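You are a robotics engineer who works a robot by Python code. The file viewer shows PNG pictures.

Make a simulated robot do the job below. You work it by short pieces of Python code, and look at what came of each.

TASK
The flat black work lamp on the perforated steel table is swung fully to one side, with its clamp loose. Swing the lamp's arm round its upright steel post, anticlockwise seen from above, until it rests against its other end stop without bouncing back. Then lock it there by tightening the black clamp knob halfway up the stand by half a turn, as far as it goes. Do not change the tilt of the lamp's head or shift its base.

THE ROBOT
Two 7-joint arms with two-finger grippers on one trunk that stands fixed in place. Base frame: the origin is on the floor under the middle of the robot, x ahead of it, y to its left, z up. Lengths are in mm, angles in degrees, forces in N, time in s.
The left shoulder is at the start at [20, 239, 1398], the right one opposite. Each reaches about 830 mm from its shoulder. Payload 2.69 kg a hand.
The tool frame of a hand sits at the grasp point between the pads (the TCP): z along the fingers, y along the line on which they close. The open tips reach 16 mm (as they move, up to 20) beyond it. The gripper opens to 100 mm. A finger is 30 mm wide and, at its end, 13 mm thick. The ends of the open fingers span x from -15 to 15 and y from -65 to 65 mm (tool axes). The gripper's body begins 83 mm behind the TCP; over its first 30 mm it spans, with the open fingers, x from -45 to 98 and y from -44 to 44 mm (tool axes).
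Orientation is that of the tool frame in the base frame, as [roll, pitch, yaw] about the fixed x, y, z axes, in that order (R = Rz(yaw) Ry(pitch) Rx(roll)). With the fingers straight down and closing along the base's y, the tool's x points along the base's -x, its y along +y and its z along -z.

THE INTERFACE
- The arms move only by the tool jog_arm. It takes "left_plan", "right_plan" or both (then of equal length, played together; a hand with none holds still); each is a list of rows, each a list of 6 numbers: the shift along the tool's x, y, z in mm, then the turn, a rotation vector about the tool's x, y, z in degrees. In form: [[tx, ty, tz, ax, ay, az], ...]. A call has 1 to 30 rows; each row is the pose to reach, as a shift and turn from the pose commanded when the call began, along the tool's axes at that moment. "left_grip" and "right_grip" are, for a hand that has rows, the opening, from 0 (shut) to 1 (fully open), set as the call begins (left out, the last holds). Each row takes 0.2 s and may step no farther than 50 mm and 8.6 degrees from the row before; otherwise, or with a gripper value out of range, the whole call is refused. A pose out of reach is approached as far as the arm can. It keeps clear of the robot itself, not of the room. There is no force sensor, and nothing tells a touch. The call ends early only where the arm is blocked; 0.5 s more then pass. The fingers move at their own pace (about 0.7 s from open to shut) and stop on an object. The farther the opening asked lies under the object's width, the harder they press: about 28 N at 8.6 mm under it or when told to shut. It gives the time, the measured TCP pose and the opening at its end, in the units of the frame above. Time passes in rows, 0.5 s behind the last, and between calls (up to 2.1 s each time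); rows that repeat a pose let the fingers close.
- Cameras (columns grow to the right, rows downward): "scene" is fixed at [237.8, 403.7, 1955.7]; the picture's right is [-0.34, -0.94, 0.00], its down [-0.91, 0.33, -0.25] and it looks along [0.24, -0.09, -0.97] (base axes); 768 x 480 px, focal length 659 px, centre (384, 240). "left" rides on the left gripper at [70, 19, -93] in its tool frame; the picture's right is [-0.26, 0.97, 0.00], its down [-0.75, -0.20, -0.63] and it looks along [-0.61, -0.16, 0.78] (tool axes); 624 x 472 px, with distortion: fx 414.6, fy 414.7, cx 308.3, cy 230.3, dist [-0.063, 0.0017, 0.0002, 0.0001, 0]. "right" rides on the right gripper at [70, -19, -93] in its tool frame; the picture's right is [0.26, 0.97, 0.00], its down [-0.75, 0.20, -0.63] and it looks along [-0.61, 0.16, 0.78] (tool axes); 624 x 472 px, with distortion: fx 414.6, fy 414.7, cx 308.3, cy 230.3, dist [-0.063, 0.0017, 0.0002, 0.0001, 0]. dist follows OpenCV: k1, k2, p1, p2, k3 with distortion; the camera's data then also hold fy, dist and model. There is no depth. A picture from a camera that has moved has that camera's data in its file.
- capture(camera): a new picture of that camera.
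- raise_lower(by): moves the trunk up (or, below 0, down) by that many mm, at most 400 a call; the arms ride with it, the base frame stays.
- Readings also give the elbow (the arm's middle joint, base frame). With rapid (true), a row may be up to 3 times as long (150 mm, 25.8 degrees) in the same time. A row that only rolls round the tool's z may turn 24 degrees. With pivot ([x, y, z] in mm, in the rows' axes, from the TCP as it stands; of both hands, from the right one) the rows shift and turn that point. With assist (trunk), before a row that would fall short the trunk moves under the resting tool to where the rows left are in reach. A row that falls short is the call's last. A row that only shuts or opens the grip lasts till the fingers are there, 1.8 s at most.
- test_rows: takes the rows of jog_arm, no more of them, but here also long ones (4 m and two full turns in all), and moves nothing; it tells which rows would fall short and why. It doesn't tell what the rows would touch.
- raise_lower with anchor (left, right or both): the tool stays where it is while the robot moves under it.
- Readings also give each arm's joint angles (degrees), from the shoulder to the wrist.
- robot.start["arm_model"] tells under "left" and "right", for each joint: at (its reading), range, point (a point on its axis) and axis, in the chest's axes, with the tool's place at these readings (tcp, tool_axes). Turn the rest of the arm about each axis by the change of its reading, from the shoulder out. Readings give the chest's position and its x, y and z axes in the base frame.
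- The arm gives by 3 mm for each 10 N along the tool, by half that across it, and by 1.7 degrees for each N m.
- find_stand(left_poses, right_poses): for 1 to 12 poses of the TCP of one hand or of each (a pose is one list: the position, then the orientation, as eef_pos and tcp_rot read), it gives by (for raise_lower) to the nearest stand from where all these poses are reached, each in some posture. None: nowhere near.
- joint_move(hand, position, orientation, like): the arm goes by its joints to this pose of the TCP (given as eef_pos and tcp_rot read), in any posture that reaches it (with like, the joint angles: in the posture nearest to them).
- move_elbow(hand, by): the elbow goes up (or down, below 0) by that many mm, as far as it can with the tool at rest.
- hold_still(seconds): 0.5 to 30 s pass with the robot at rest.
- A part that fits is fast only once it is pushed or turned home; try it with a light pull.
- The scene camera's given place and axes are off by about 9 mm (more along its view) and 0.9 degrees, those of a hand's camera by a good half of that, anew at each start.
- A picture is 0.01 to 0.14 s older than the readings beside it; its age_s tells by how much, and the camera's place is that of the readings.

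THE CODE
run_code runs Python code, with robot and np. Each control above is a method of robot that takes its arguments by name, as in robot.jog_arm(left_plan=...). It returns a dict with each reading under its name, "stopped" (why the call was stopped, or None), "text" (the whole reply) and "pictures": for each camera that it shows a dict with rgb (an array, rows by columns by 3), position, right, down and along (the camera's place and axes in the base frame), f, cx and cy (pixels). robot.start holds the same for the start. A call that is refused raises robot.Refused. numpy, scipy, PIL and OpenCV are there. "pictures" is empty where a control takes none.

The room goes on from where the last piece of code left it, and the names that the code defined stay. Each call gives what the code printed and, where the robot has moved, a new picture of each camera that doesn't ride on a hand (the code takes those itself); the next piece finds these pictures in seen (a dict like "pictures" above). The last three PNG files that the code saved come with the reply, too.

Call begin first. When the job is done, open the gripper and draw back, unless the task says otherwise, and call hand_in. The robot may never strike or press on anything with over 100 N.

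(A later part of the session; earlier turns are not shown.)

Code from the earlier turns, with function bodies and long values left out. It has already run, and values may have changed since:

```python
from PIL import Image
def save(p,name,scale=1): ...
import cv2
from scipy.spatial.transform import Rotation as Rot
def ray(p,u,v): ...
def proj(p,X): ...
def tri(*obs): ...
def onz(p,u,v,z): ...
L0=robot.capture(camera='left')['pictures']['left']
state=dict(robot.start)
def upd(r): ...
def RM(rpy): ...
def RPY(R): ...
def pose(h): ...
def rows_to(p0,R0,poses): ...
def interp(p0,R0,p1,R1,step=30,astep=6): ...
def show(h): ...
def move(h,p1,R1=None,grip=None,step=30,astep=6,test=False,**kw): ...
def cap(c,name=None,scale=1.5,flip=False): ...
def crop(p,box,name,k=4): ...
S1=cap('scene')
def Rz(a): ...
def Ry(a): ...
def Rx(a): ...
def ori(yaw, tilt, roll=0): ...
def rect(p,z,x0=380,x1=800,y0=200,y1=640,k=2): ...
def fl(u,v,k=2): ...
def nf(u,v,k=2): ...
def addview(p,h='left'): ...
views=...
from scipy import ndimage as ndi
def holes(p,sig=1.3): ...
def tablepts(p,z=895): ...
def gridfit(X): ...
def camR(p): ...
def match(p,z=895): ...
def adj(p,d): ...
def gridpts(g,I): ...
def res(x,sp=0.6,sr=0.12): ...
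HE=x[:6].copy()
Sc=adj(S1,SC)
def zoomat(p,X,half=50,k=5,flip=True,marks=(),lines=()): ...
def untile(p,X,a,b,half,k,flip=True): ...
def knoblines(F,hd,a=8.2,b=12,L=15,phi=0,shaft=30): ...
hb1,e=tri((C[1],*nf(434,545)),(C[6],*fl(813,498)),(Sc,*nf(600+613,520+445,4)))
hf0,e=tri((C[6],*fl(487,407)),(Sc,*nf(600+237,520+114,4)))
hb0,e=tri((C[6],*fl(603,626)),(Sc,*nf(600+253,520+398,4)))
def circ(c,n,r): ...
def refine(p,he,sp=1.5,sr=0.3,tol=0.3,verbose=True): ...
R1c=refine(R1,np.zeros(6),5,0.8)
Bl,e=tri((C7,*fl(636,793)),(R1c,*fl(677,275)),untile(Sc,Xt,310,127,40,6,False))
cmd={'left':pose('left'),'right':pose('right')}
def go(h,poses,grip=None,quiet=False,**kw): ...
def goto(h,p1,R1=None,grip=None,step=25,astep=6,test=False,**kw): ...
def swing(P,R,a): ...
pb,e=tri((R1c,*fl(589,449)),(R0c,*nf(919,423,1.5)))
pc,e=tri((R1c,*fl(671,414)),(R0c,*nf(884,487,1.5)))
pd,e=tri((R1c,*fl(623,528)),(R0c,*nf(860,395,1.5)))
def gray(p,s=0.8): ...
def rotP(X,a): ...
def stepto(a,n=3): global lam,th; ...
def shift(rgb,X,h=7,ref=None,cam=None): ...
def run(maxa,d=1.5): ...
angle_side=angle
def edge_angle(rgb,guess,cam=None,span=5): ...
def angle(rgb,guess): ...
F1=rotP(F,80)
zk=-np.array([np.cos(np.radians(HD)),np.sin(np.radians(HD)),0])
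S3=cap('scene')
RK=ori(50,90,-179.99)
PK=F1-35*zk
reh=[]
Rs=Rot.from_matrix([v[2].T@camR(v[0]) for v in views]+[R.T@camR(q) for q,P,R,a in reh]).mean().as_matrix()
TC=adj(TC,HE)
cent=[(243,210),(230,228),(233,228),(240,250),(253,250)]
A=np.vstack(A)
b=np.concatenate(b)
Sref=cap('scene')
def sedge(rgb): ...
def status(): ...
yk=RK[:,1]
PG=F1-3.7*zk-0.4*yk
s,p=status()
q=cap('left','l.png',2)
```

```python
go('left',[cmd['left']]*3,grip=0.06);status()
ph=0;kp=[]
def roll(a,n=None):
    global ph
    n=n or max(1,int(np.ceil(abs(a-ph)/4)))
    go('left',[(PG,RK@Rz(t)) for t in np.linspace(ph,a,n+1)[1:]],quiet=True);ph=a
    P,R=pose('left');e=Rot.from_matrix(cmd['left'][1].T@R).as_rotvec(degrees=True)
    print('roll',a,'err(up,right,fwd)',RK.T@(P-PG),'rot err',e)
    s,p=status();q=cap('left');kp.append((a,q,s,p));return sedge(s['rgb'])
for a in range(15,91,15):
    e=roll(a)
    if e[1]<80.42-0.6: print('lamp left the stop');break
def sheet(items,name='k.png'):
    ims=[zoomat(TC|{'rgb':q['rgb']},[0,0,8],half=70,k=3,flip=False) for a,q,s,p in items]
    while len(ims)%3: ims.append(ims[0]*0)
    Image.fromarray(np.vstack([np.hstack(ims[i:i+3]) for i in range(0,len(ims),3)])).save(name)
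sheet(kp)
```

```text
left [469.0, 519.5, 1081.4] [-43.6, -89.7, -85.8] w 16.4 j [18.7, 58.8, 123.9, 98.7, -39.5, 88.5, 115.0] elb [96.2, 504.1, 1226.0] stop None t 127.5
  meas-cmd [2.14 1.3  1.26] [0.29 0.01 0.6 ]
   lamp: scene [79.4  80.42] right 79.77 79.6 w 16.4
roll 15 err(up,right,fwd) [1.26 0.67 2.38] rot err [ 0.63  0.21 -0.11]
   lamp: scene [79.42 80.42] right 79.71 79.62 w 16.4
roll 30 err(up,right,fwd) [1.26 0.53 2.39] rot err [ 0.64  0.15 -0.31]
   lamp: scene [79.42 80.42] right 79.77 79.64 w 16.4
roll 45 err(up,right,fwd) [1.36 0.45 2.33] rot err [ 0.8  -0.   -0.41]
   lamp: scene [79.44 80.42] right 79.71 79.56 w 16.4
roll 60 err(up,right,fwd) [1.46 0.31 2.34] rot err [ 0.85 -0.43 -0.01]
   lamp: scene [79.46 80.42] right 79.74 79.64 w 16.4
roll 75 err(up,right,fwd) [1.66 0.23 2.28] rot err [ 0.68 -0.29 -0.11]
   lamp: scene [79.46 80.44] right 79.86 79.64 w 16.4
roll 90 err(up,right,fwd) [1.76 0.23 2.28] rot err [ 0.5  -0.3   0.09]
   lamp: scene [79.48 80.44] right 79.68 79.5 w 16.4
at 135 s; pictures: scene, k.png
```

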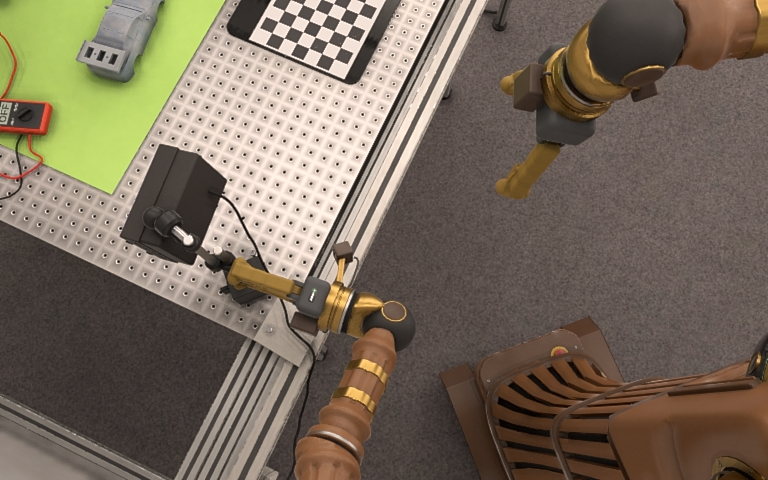

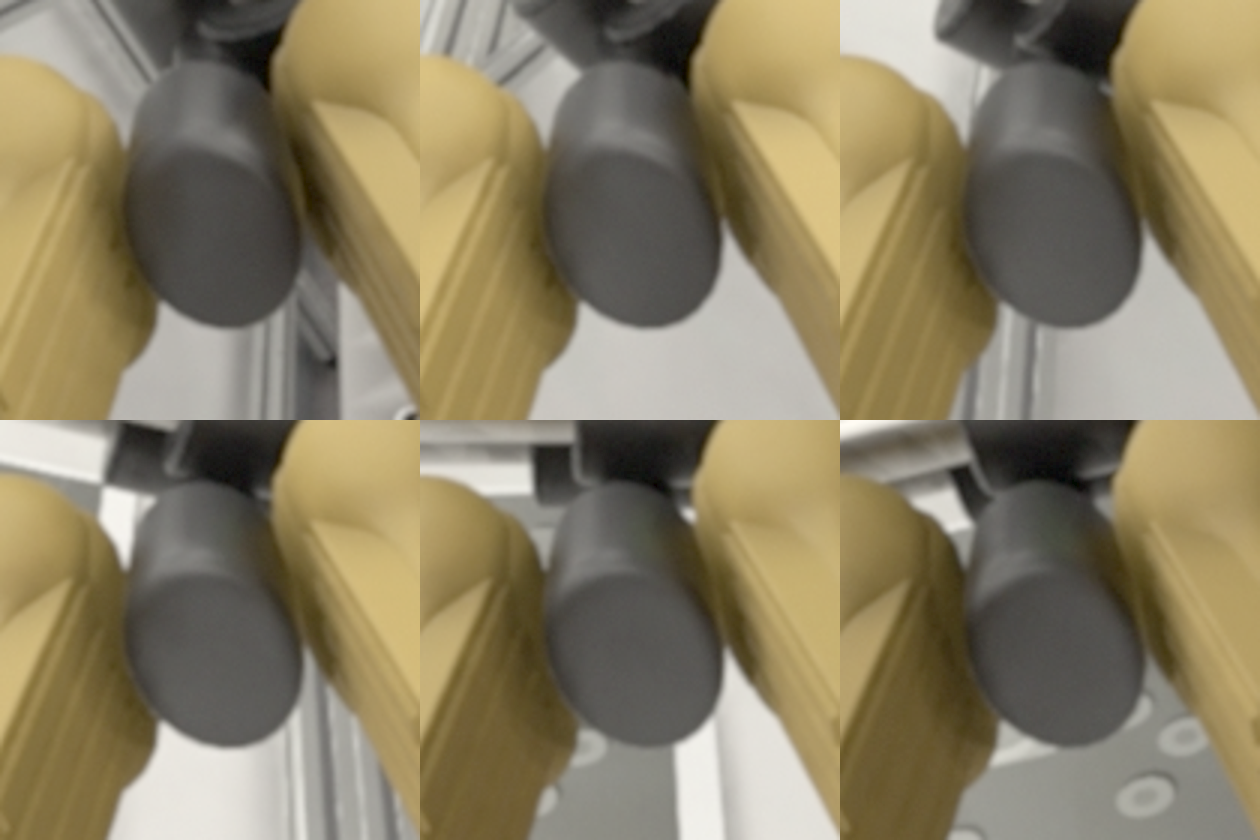

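```python
n0=len(kp)
for a in (105,120,135,150,162,172):
    e=roll(a)
    if e[1]<80.42-0.6: print('lamp left the stop');break
    if state['left_width']>17.3: print('fingers spread');break
sheet(kp[n0:])
```

```text
roll 105 err(up,right,fwd) [2.66 0.02 1.44] rot err [ 0.35 -0.58 -0.11]
   lamp: scene [79.48 80.44] right 79.71 79.54 w 16.4
roll 120 err(up,right,fwd) [2.76 0.09 1.51] rot err [ 0.4  -0.87 -0.2 ]
   lamp: scene [79.48 80.46] right 79.44 79.26 w 16.4
roll 135 err(up,right,fwd) [2.76 0.17 1.57] rot err [ 0.69 -0.71 -0.3 ]
   lamp: scene [79.48 80.46] right 79.77 79.64 w 16.4
roll 150 err(up,right,fwd) [2.96 0.23 1.5 ] rot err [ 0.41 -0.4  -0.01]
   lamp: scene [79.5  80.46] right 79.71 79.82 w 16.4
roll 162 err(up,right,fwd) [3.06 0.3  1.42] rot err [ 0.1  -0.66 -0.3 ]
   lamp: scene [79.48 80.46] right 79.86 79.78 w 16.4
roll 172 err(up,right,fwd) [3.06 0.44 1.41] rot err [-0.06 -0.64 -0.19]
   lamp: scene [79.5  80.46] right 79.71 79.86 w 16.4
at 142 s; pictures: scene, k.png
```

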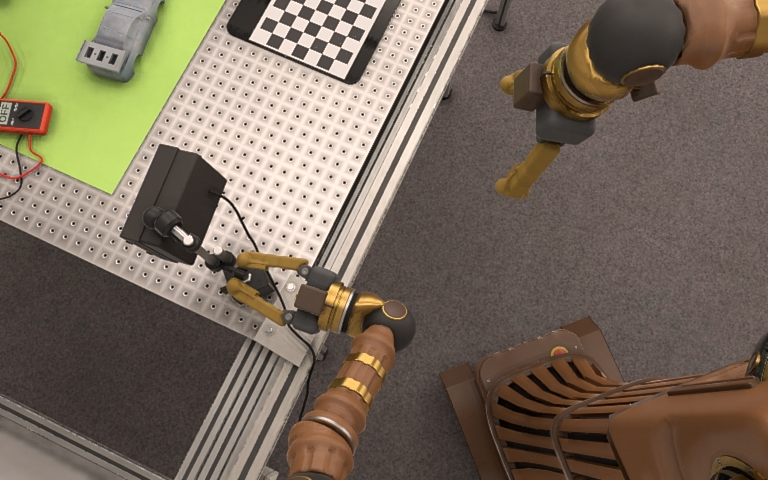

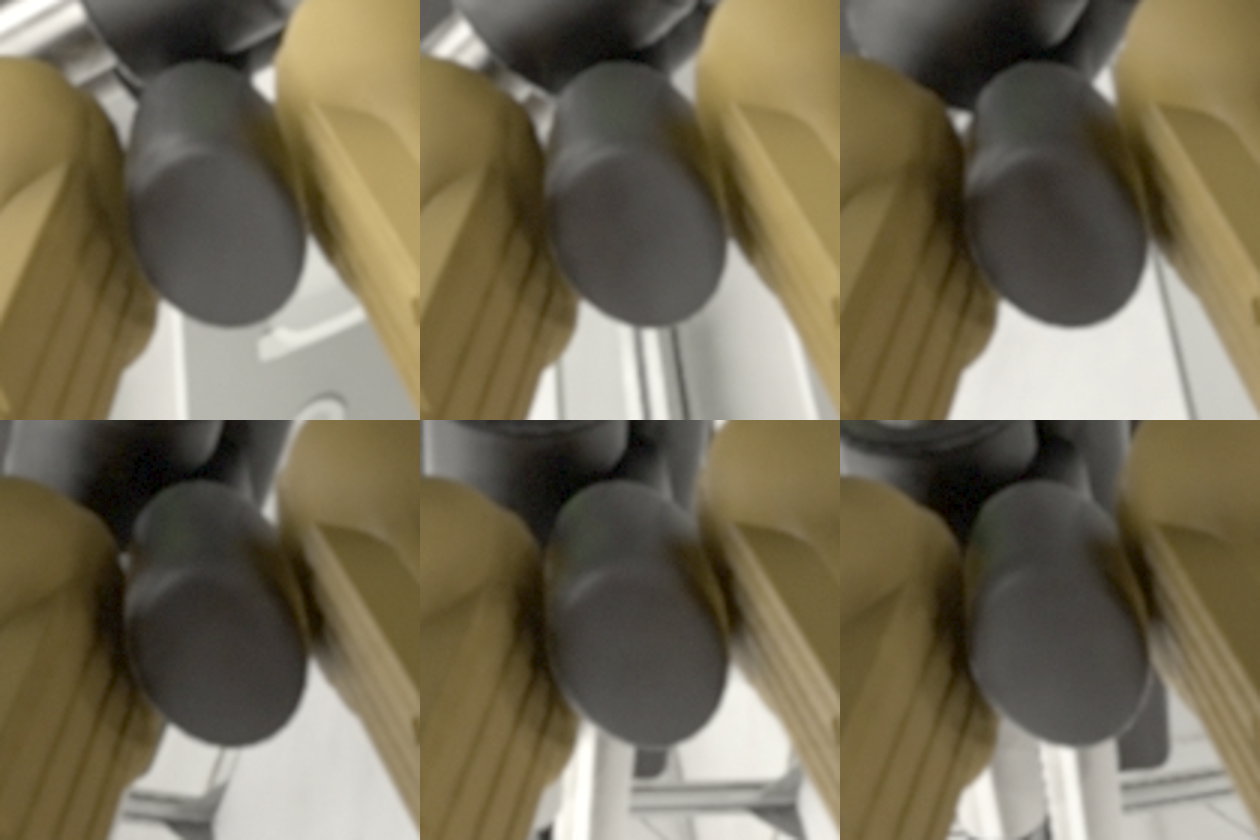

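```python
n0=len(kp)
for a in (176,179,182,185,188,191):
    e=roll(a,2)
    P,R=pose('left');er=Rot.from_matrix(cmd['left'][1].T@R).as_rotvec(degrees=True)[2]
    if state['left_width']>17.2 or er<-1.3: print('resistance');break
sheet(kp[n0:])
```

```text
roll 176 err(up,right,fwd) [3.06 0.44 1.41] rot err [ 0.02 -0.49 -0.18]
   lamp: scene [79.5  80.46] right 79.77 79.84 w 16.4
roll 179 err(up,right,fwd) [3.06 0.52 1.47] rot err [-0.2  -0.39 -0.36]
   lamp: scene [79.5  80.46] right 79.77 79.84 w 16.4
roll 182 err(up,right,fwd) [3.06 0.58 1.4 ] rot err [-0.21 -0.38 -0.35]
   lamp: scene [79.5  80.46] right 79.77 79.84 w 16.4
roll 185 err(up,right,fwd) [2.66 0.58 1.4 ] rot err [-0.21 -0.32 -0.22]
   lamp: scene [79.52 80.46] right 79.74 79.64 w 15.9
roll 188 err(up,right,fwd) [2.26 0.58 1.4 ] rot err [-0.22 -0.33 -0.32]
   lamp: scene [79.52 80.46] right 79.74 79.52 w 16.3
roll 191 err(up,right,fwd) [ 0.86 -0.25  0.83] rot err [-0.43 -0.33 -0.32]
   lamp: scene [79.52 80.46] right 79.8 79.86 w 16.3
at 147 s; pictures: scene, k.png
```

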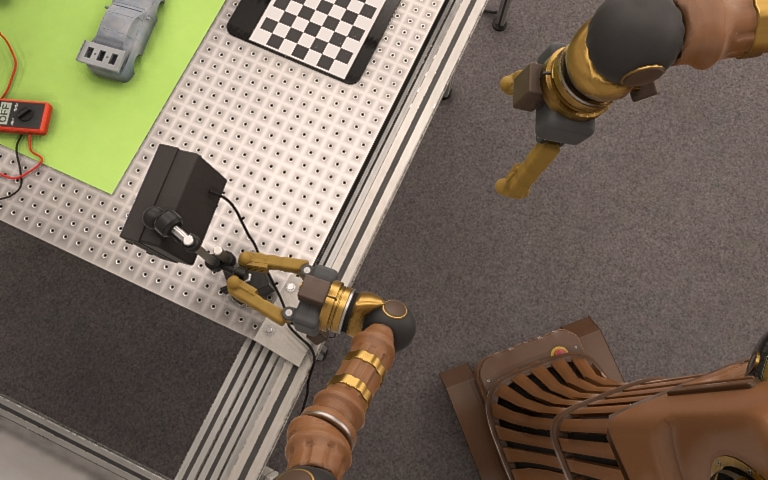

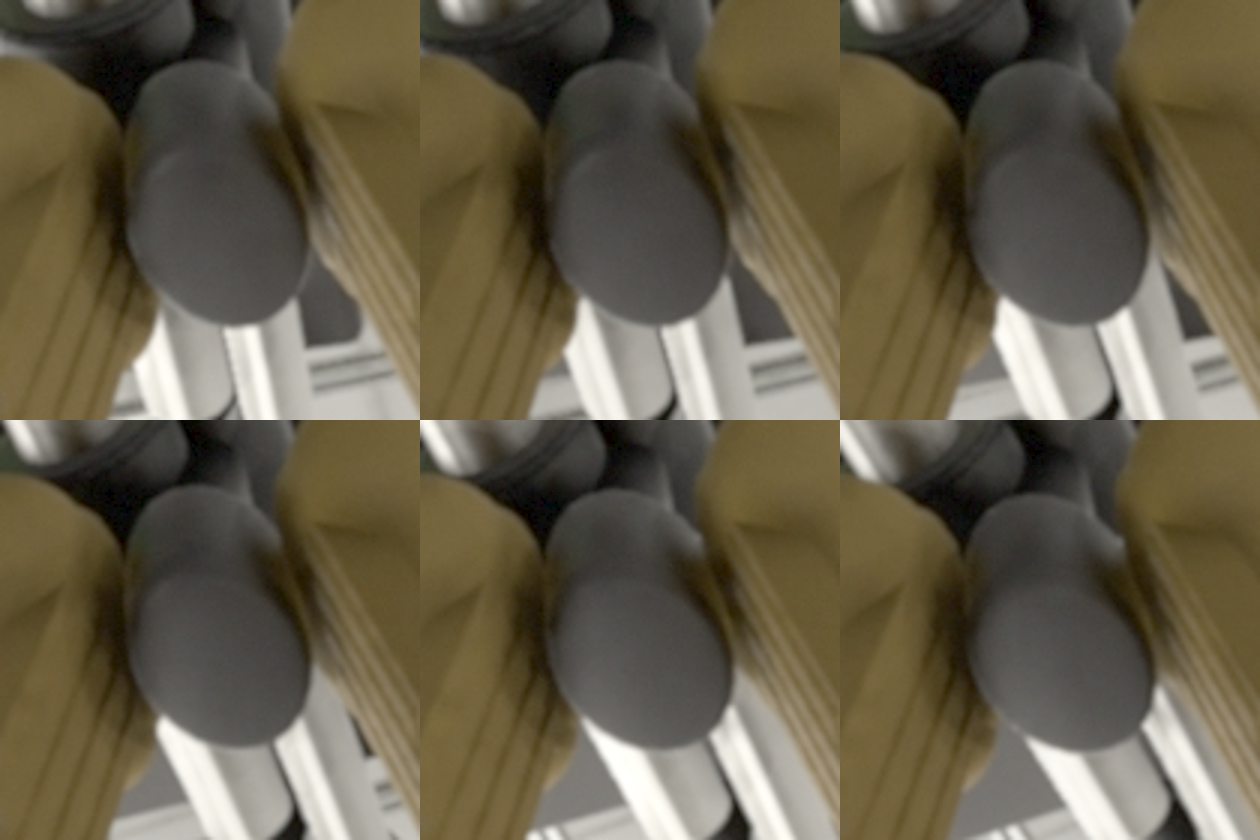

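```python
go('left',[cmd['left']]*4,grip=0.4);status()
goto('left',PK,RK@Rz(191),step=7)
goto('left',PK,RK@Rz(180))
s,p=status();q=cap('left')
def face(rgb,zf=35,k=14,h=17):
    xs=np.arange(h,-h,-1/k);ys=np.arange(-h,h,1/k);X,Y=np.meshgrid(xs,ys,indexing='ij')
    uv=proj(TC,np.stack([X.ravel(),Y.ravel(),np.full(X.size,zf)],1)).astype(np.float32)
    a=cv2.remap(rgb,uv[:,0].reshape(X.shape),uv[:,1].reshape(X.shape),cv2.INTER_CUBIC)
    return (255*(a/255.)**0.55).astype(np.uint8)
top=np.hstack([face(reh[-1][0]['rgb']),face(q['rgb']),face(kp[0][1]['rgb'],3.7)])
bot=np.hstack([face(kp[-5][1]['rgb'],3.7),face(kp[-3][1]['rgb'],3.7),face(kp[-1][1]['rgb'],3.7)])
Image.fromarray(np.vstack([top,bot])).save('k.png')
```

```text
left [466.7, 518.1, 1081.8] [89.2, 78.8, 139.5] w 39.5 j [48.2, 62.7, 83.9, 99.0, -26.3, 97.1, -62.5] elb [145.3, 511.3, 1281.4] stop None t 148.1
  meas-cmd [-0.16 -0.1   1.66] [0.24 0.05 0.29]
   lamp: scene [79.54 80.46] right 79.74 79.84 w 39.5
left [448.6, 494.1, 1081.1] [89.2, 78.8, 139.5] w 39.5 j [45.4, 62.2, 85.2, 103.6, -28.1, 102.2, -64.0] elb [145.4, 510.4, 1272.8] stop None t 149.7
  meas-cmd [1.55 0.13 0.96] [0.24 0.05 0.29]
left [447.8, 493.4, 1081.3] [25.6, 89.7, 75.9] w 39.5 j [44.2, 62.3, 86.8, 103.7, -28.6, 102.1, -53.6] elb [143.2, 509.1, 1270.3] stop None t 150.9
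  meas-cmd [ 0.75 -0.57  1.16] [ 0.28 -0.08  0.3 ]
   lamp: scene [79.54 80.46] right 79.77 79.84 w 39.5
at 151 s; pictures: scene, k.png
```

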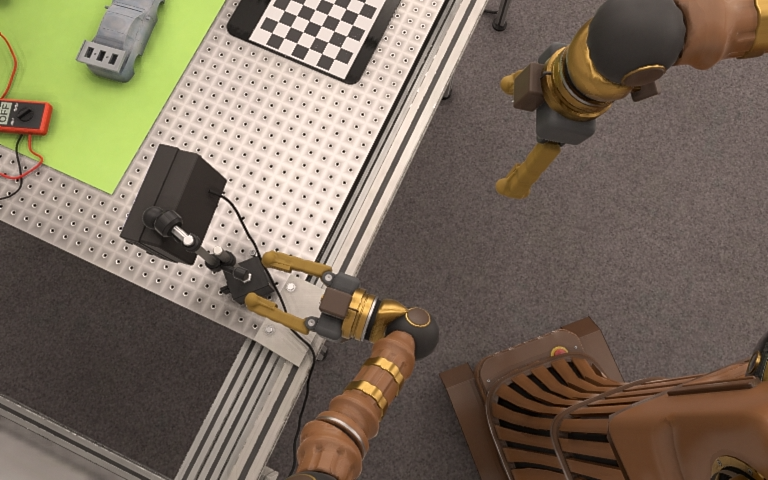

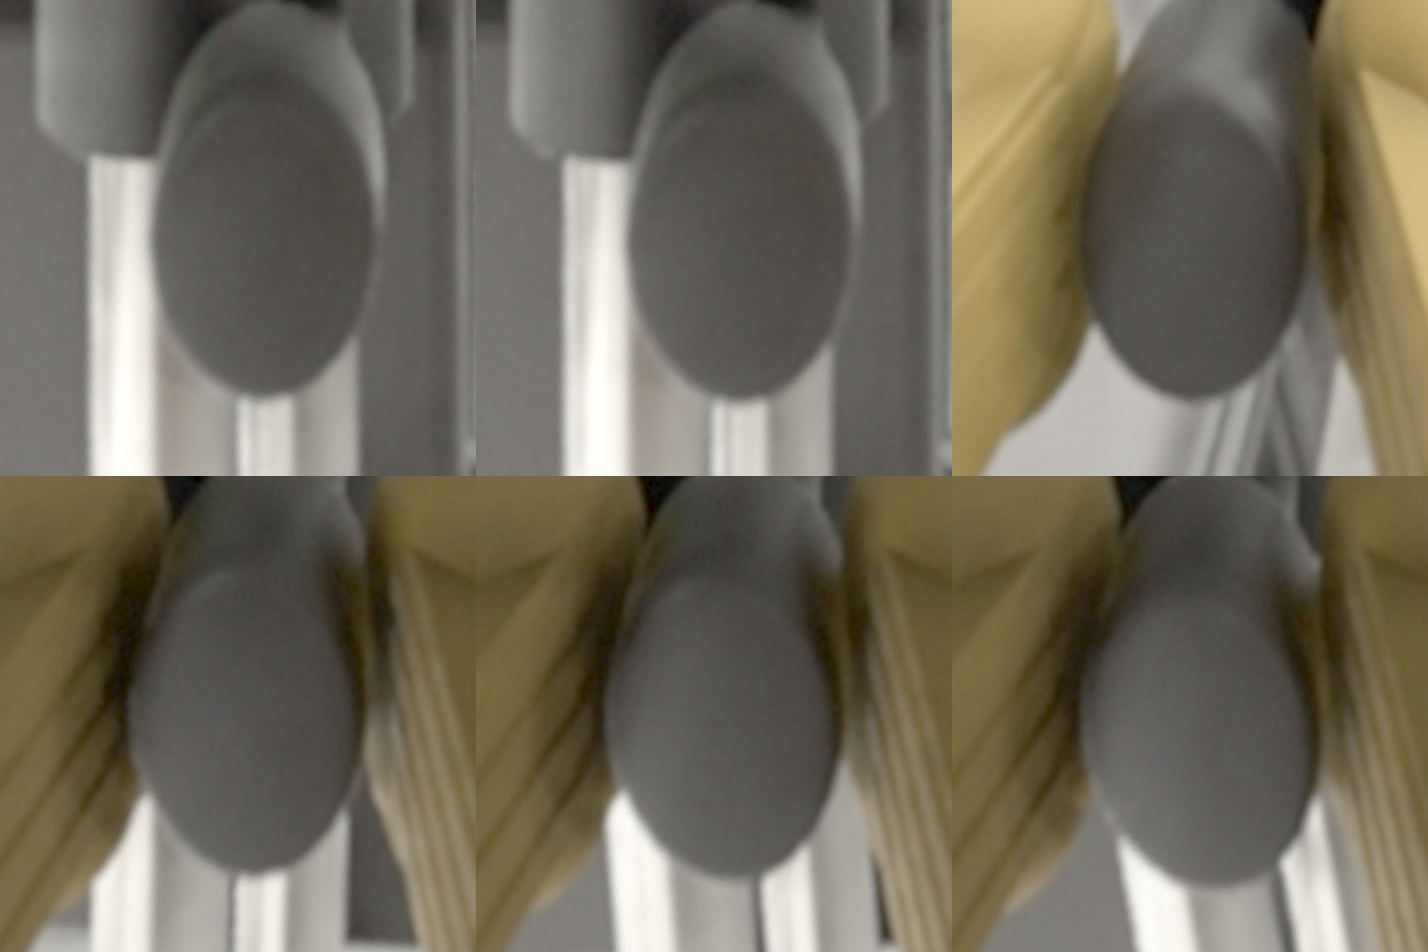

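```python
goto('left',F1-75*zk,ori(50,90),step=15)
goto('left',F1-140*zk+[0,0,70],ori(50,60),test=True)
goto('left',F1-140*zk+[0,0,70],ori(50,60),grip=1.0)
upd(robot.hold_still(seconds=3))
s,p=status()
# base: compare corners start vs now in the scene camera
for uv in [(241,302),(257,257),(272,290),(222,291)]:
    X=onz(Sc,*uv,950);print(uv,shift(s['rgb'],X,h=5,ref=S1['rgb'],cam=Sc))
# head: corners measured at the start, turned 80 degrees about the post
hf1b=hf0+(hb1-hb0)
M=[rotP(v,80) for v in (hb0,hb1,hf0,hf1b,Bl,pb,pc,pd)]
M0=[v for v in (hb0,hb1,hf0,hf1b,Bl,pb,pc,pd)]
Xm=np.array([540,540,1100.])
a=np.hstack([zoomat(Sc,[545,520,1100],half=100,k=3,flip=False,marks=M0),zoomat(Sc|{'rgb':s['rgb']},[545,520,1100],half=100,k=3,flip=False,marks=M)])
b=np.hstack([zoomat(R1c,[540,510,1080],half=150,k=2,marks=M0),zoomat(R1c|{'rgb':p['rgb']},[540,510,1080],half=150,k=2,marks=M)])
Image.fromarray(np.vstack([a,b])).save('k.png')
```

```text
left [423.6, 461.9, 1081.8] [41.7, 89.7, 92.0] w 39.5 j [43.0, 60.9, 84.9, 109.2, -30.2, 109.3, -54.7] elb [140.2, 504.5, 1262.6] stop None t 151.9
  meas-cmd [ 2.27 -1.43  1.66] [0.3  0.01 0.3 ]
every row is in reach
left [381.5, 410.4, 1151.1] [179.6, 60.2, -130.1] w 100.1 j [50.1, 72.2, 98.2, 139.9, 5.1, 109.8, -65.4] elb [120.8, 537.8, 1321.7] stop None t 153.7
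  meas-cmd [ 1.95 -3.14  0.96] [0.28 0.02 0.25]
   lamp: scene [79.54 80.46] right 79.77 79.84 w 100.1
(241, 302) [-0.58 -0.16]
(257, 257) [ 0.87 -0.17]
(272, 290) [ 4. -6.]
(222, 291) [-0.01  0.1 ]
at 157 s; pictures: scene, k.png
```

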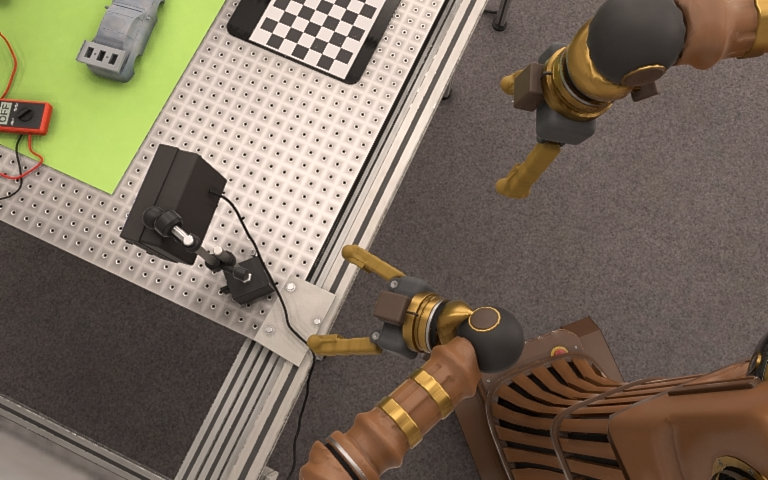

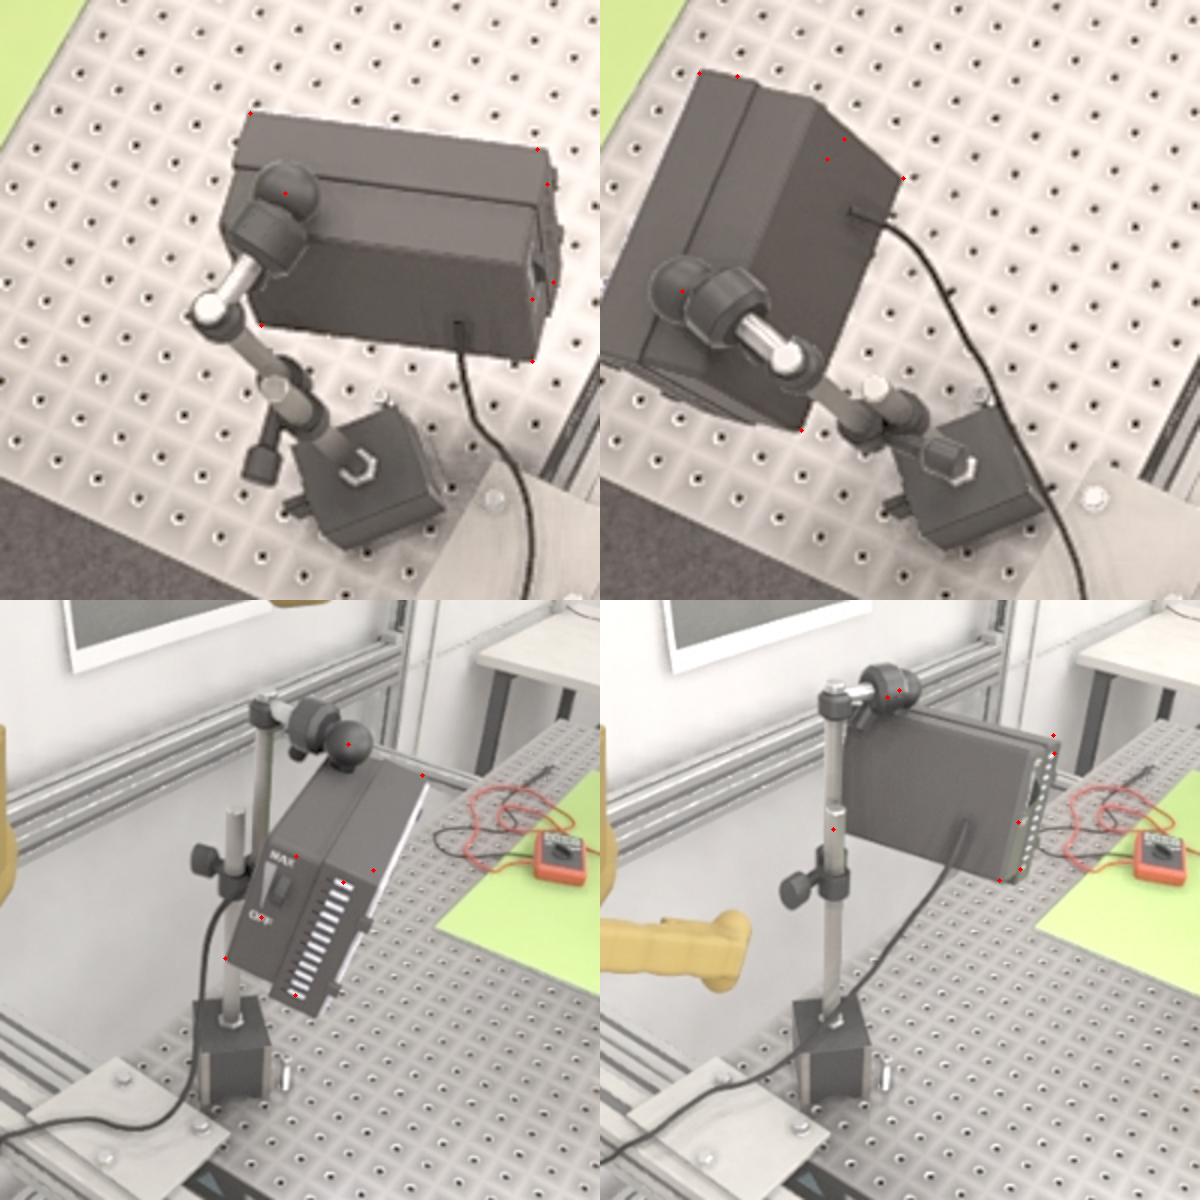

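Request:
hand_in()

```text
Handed in.
```

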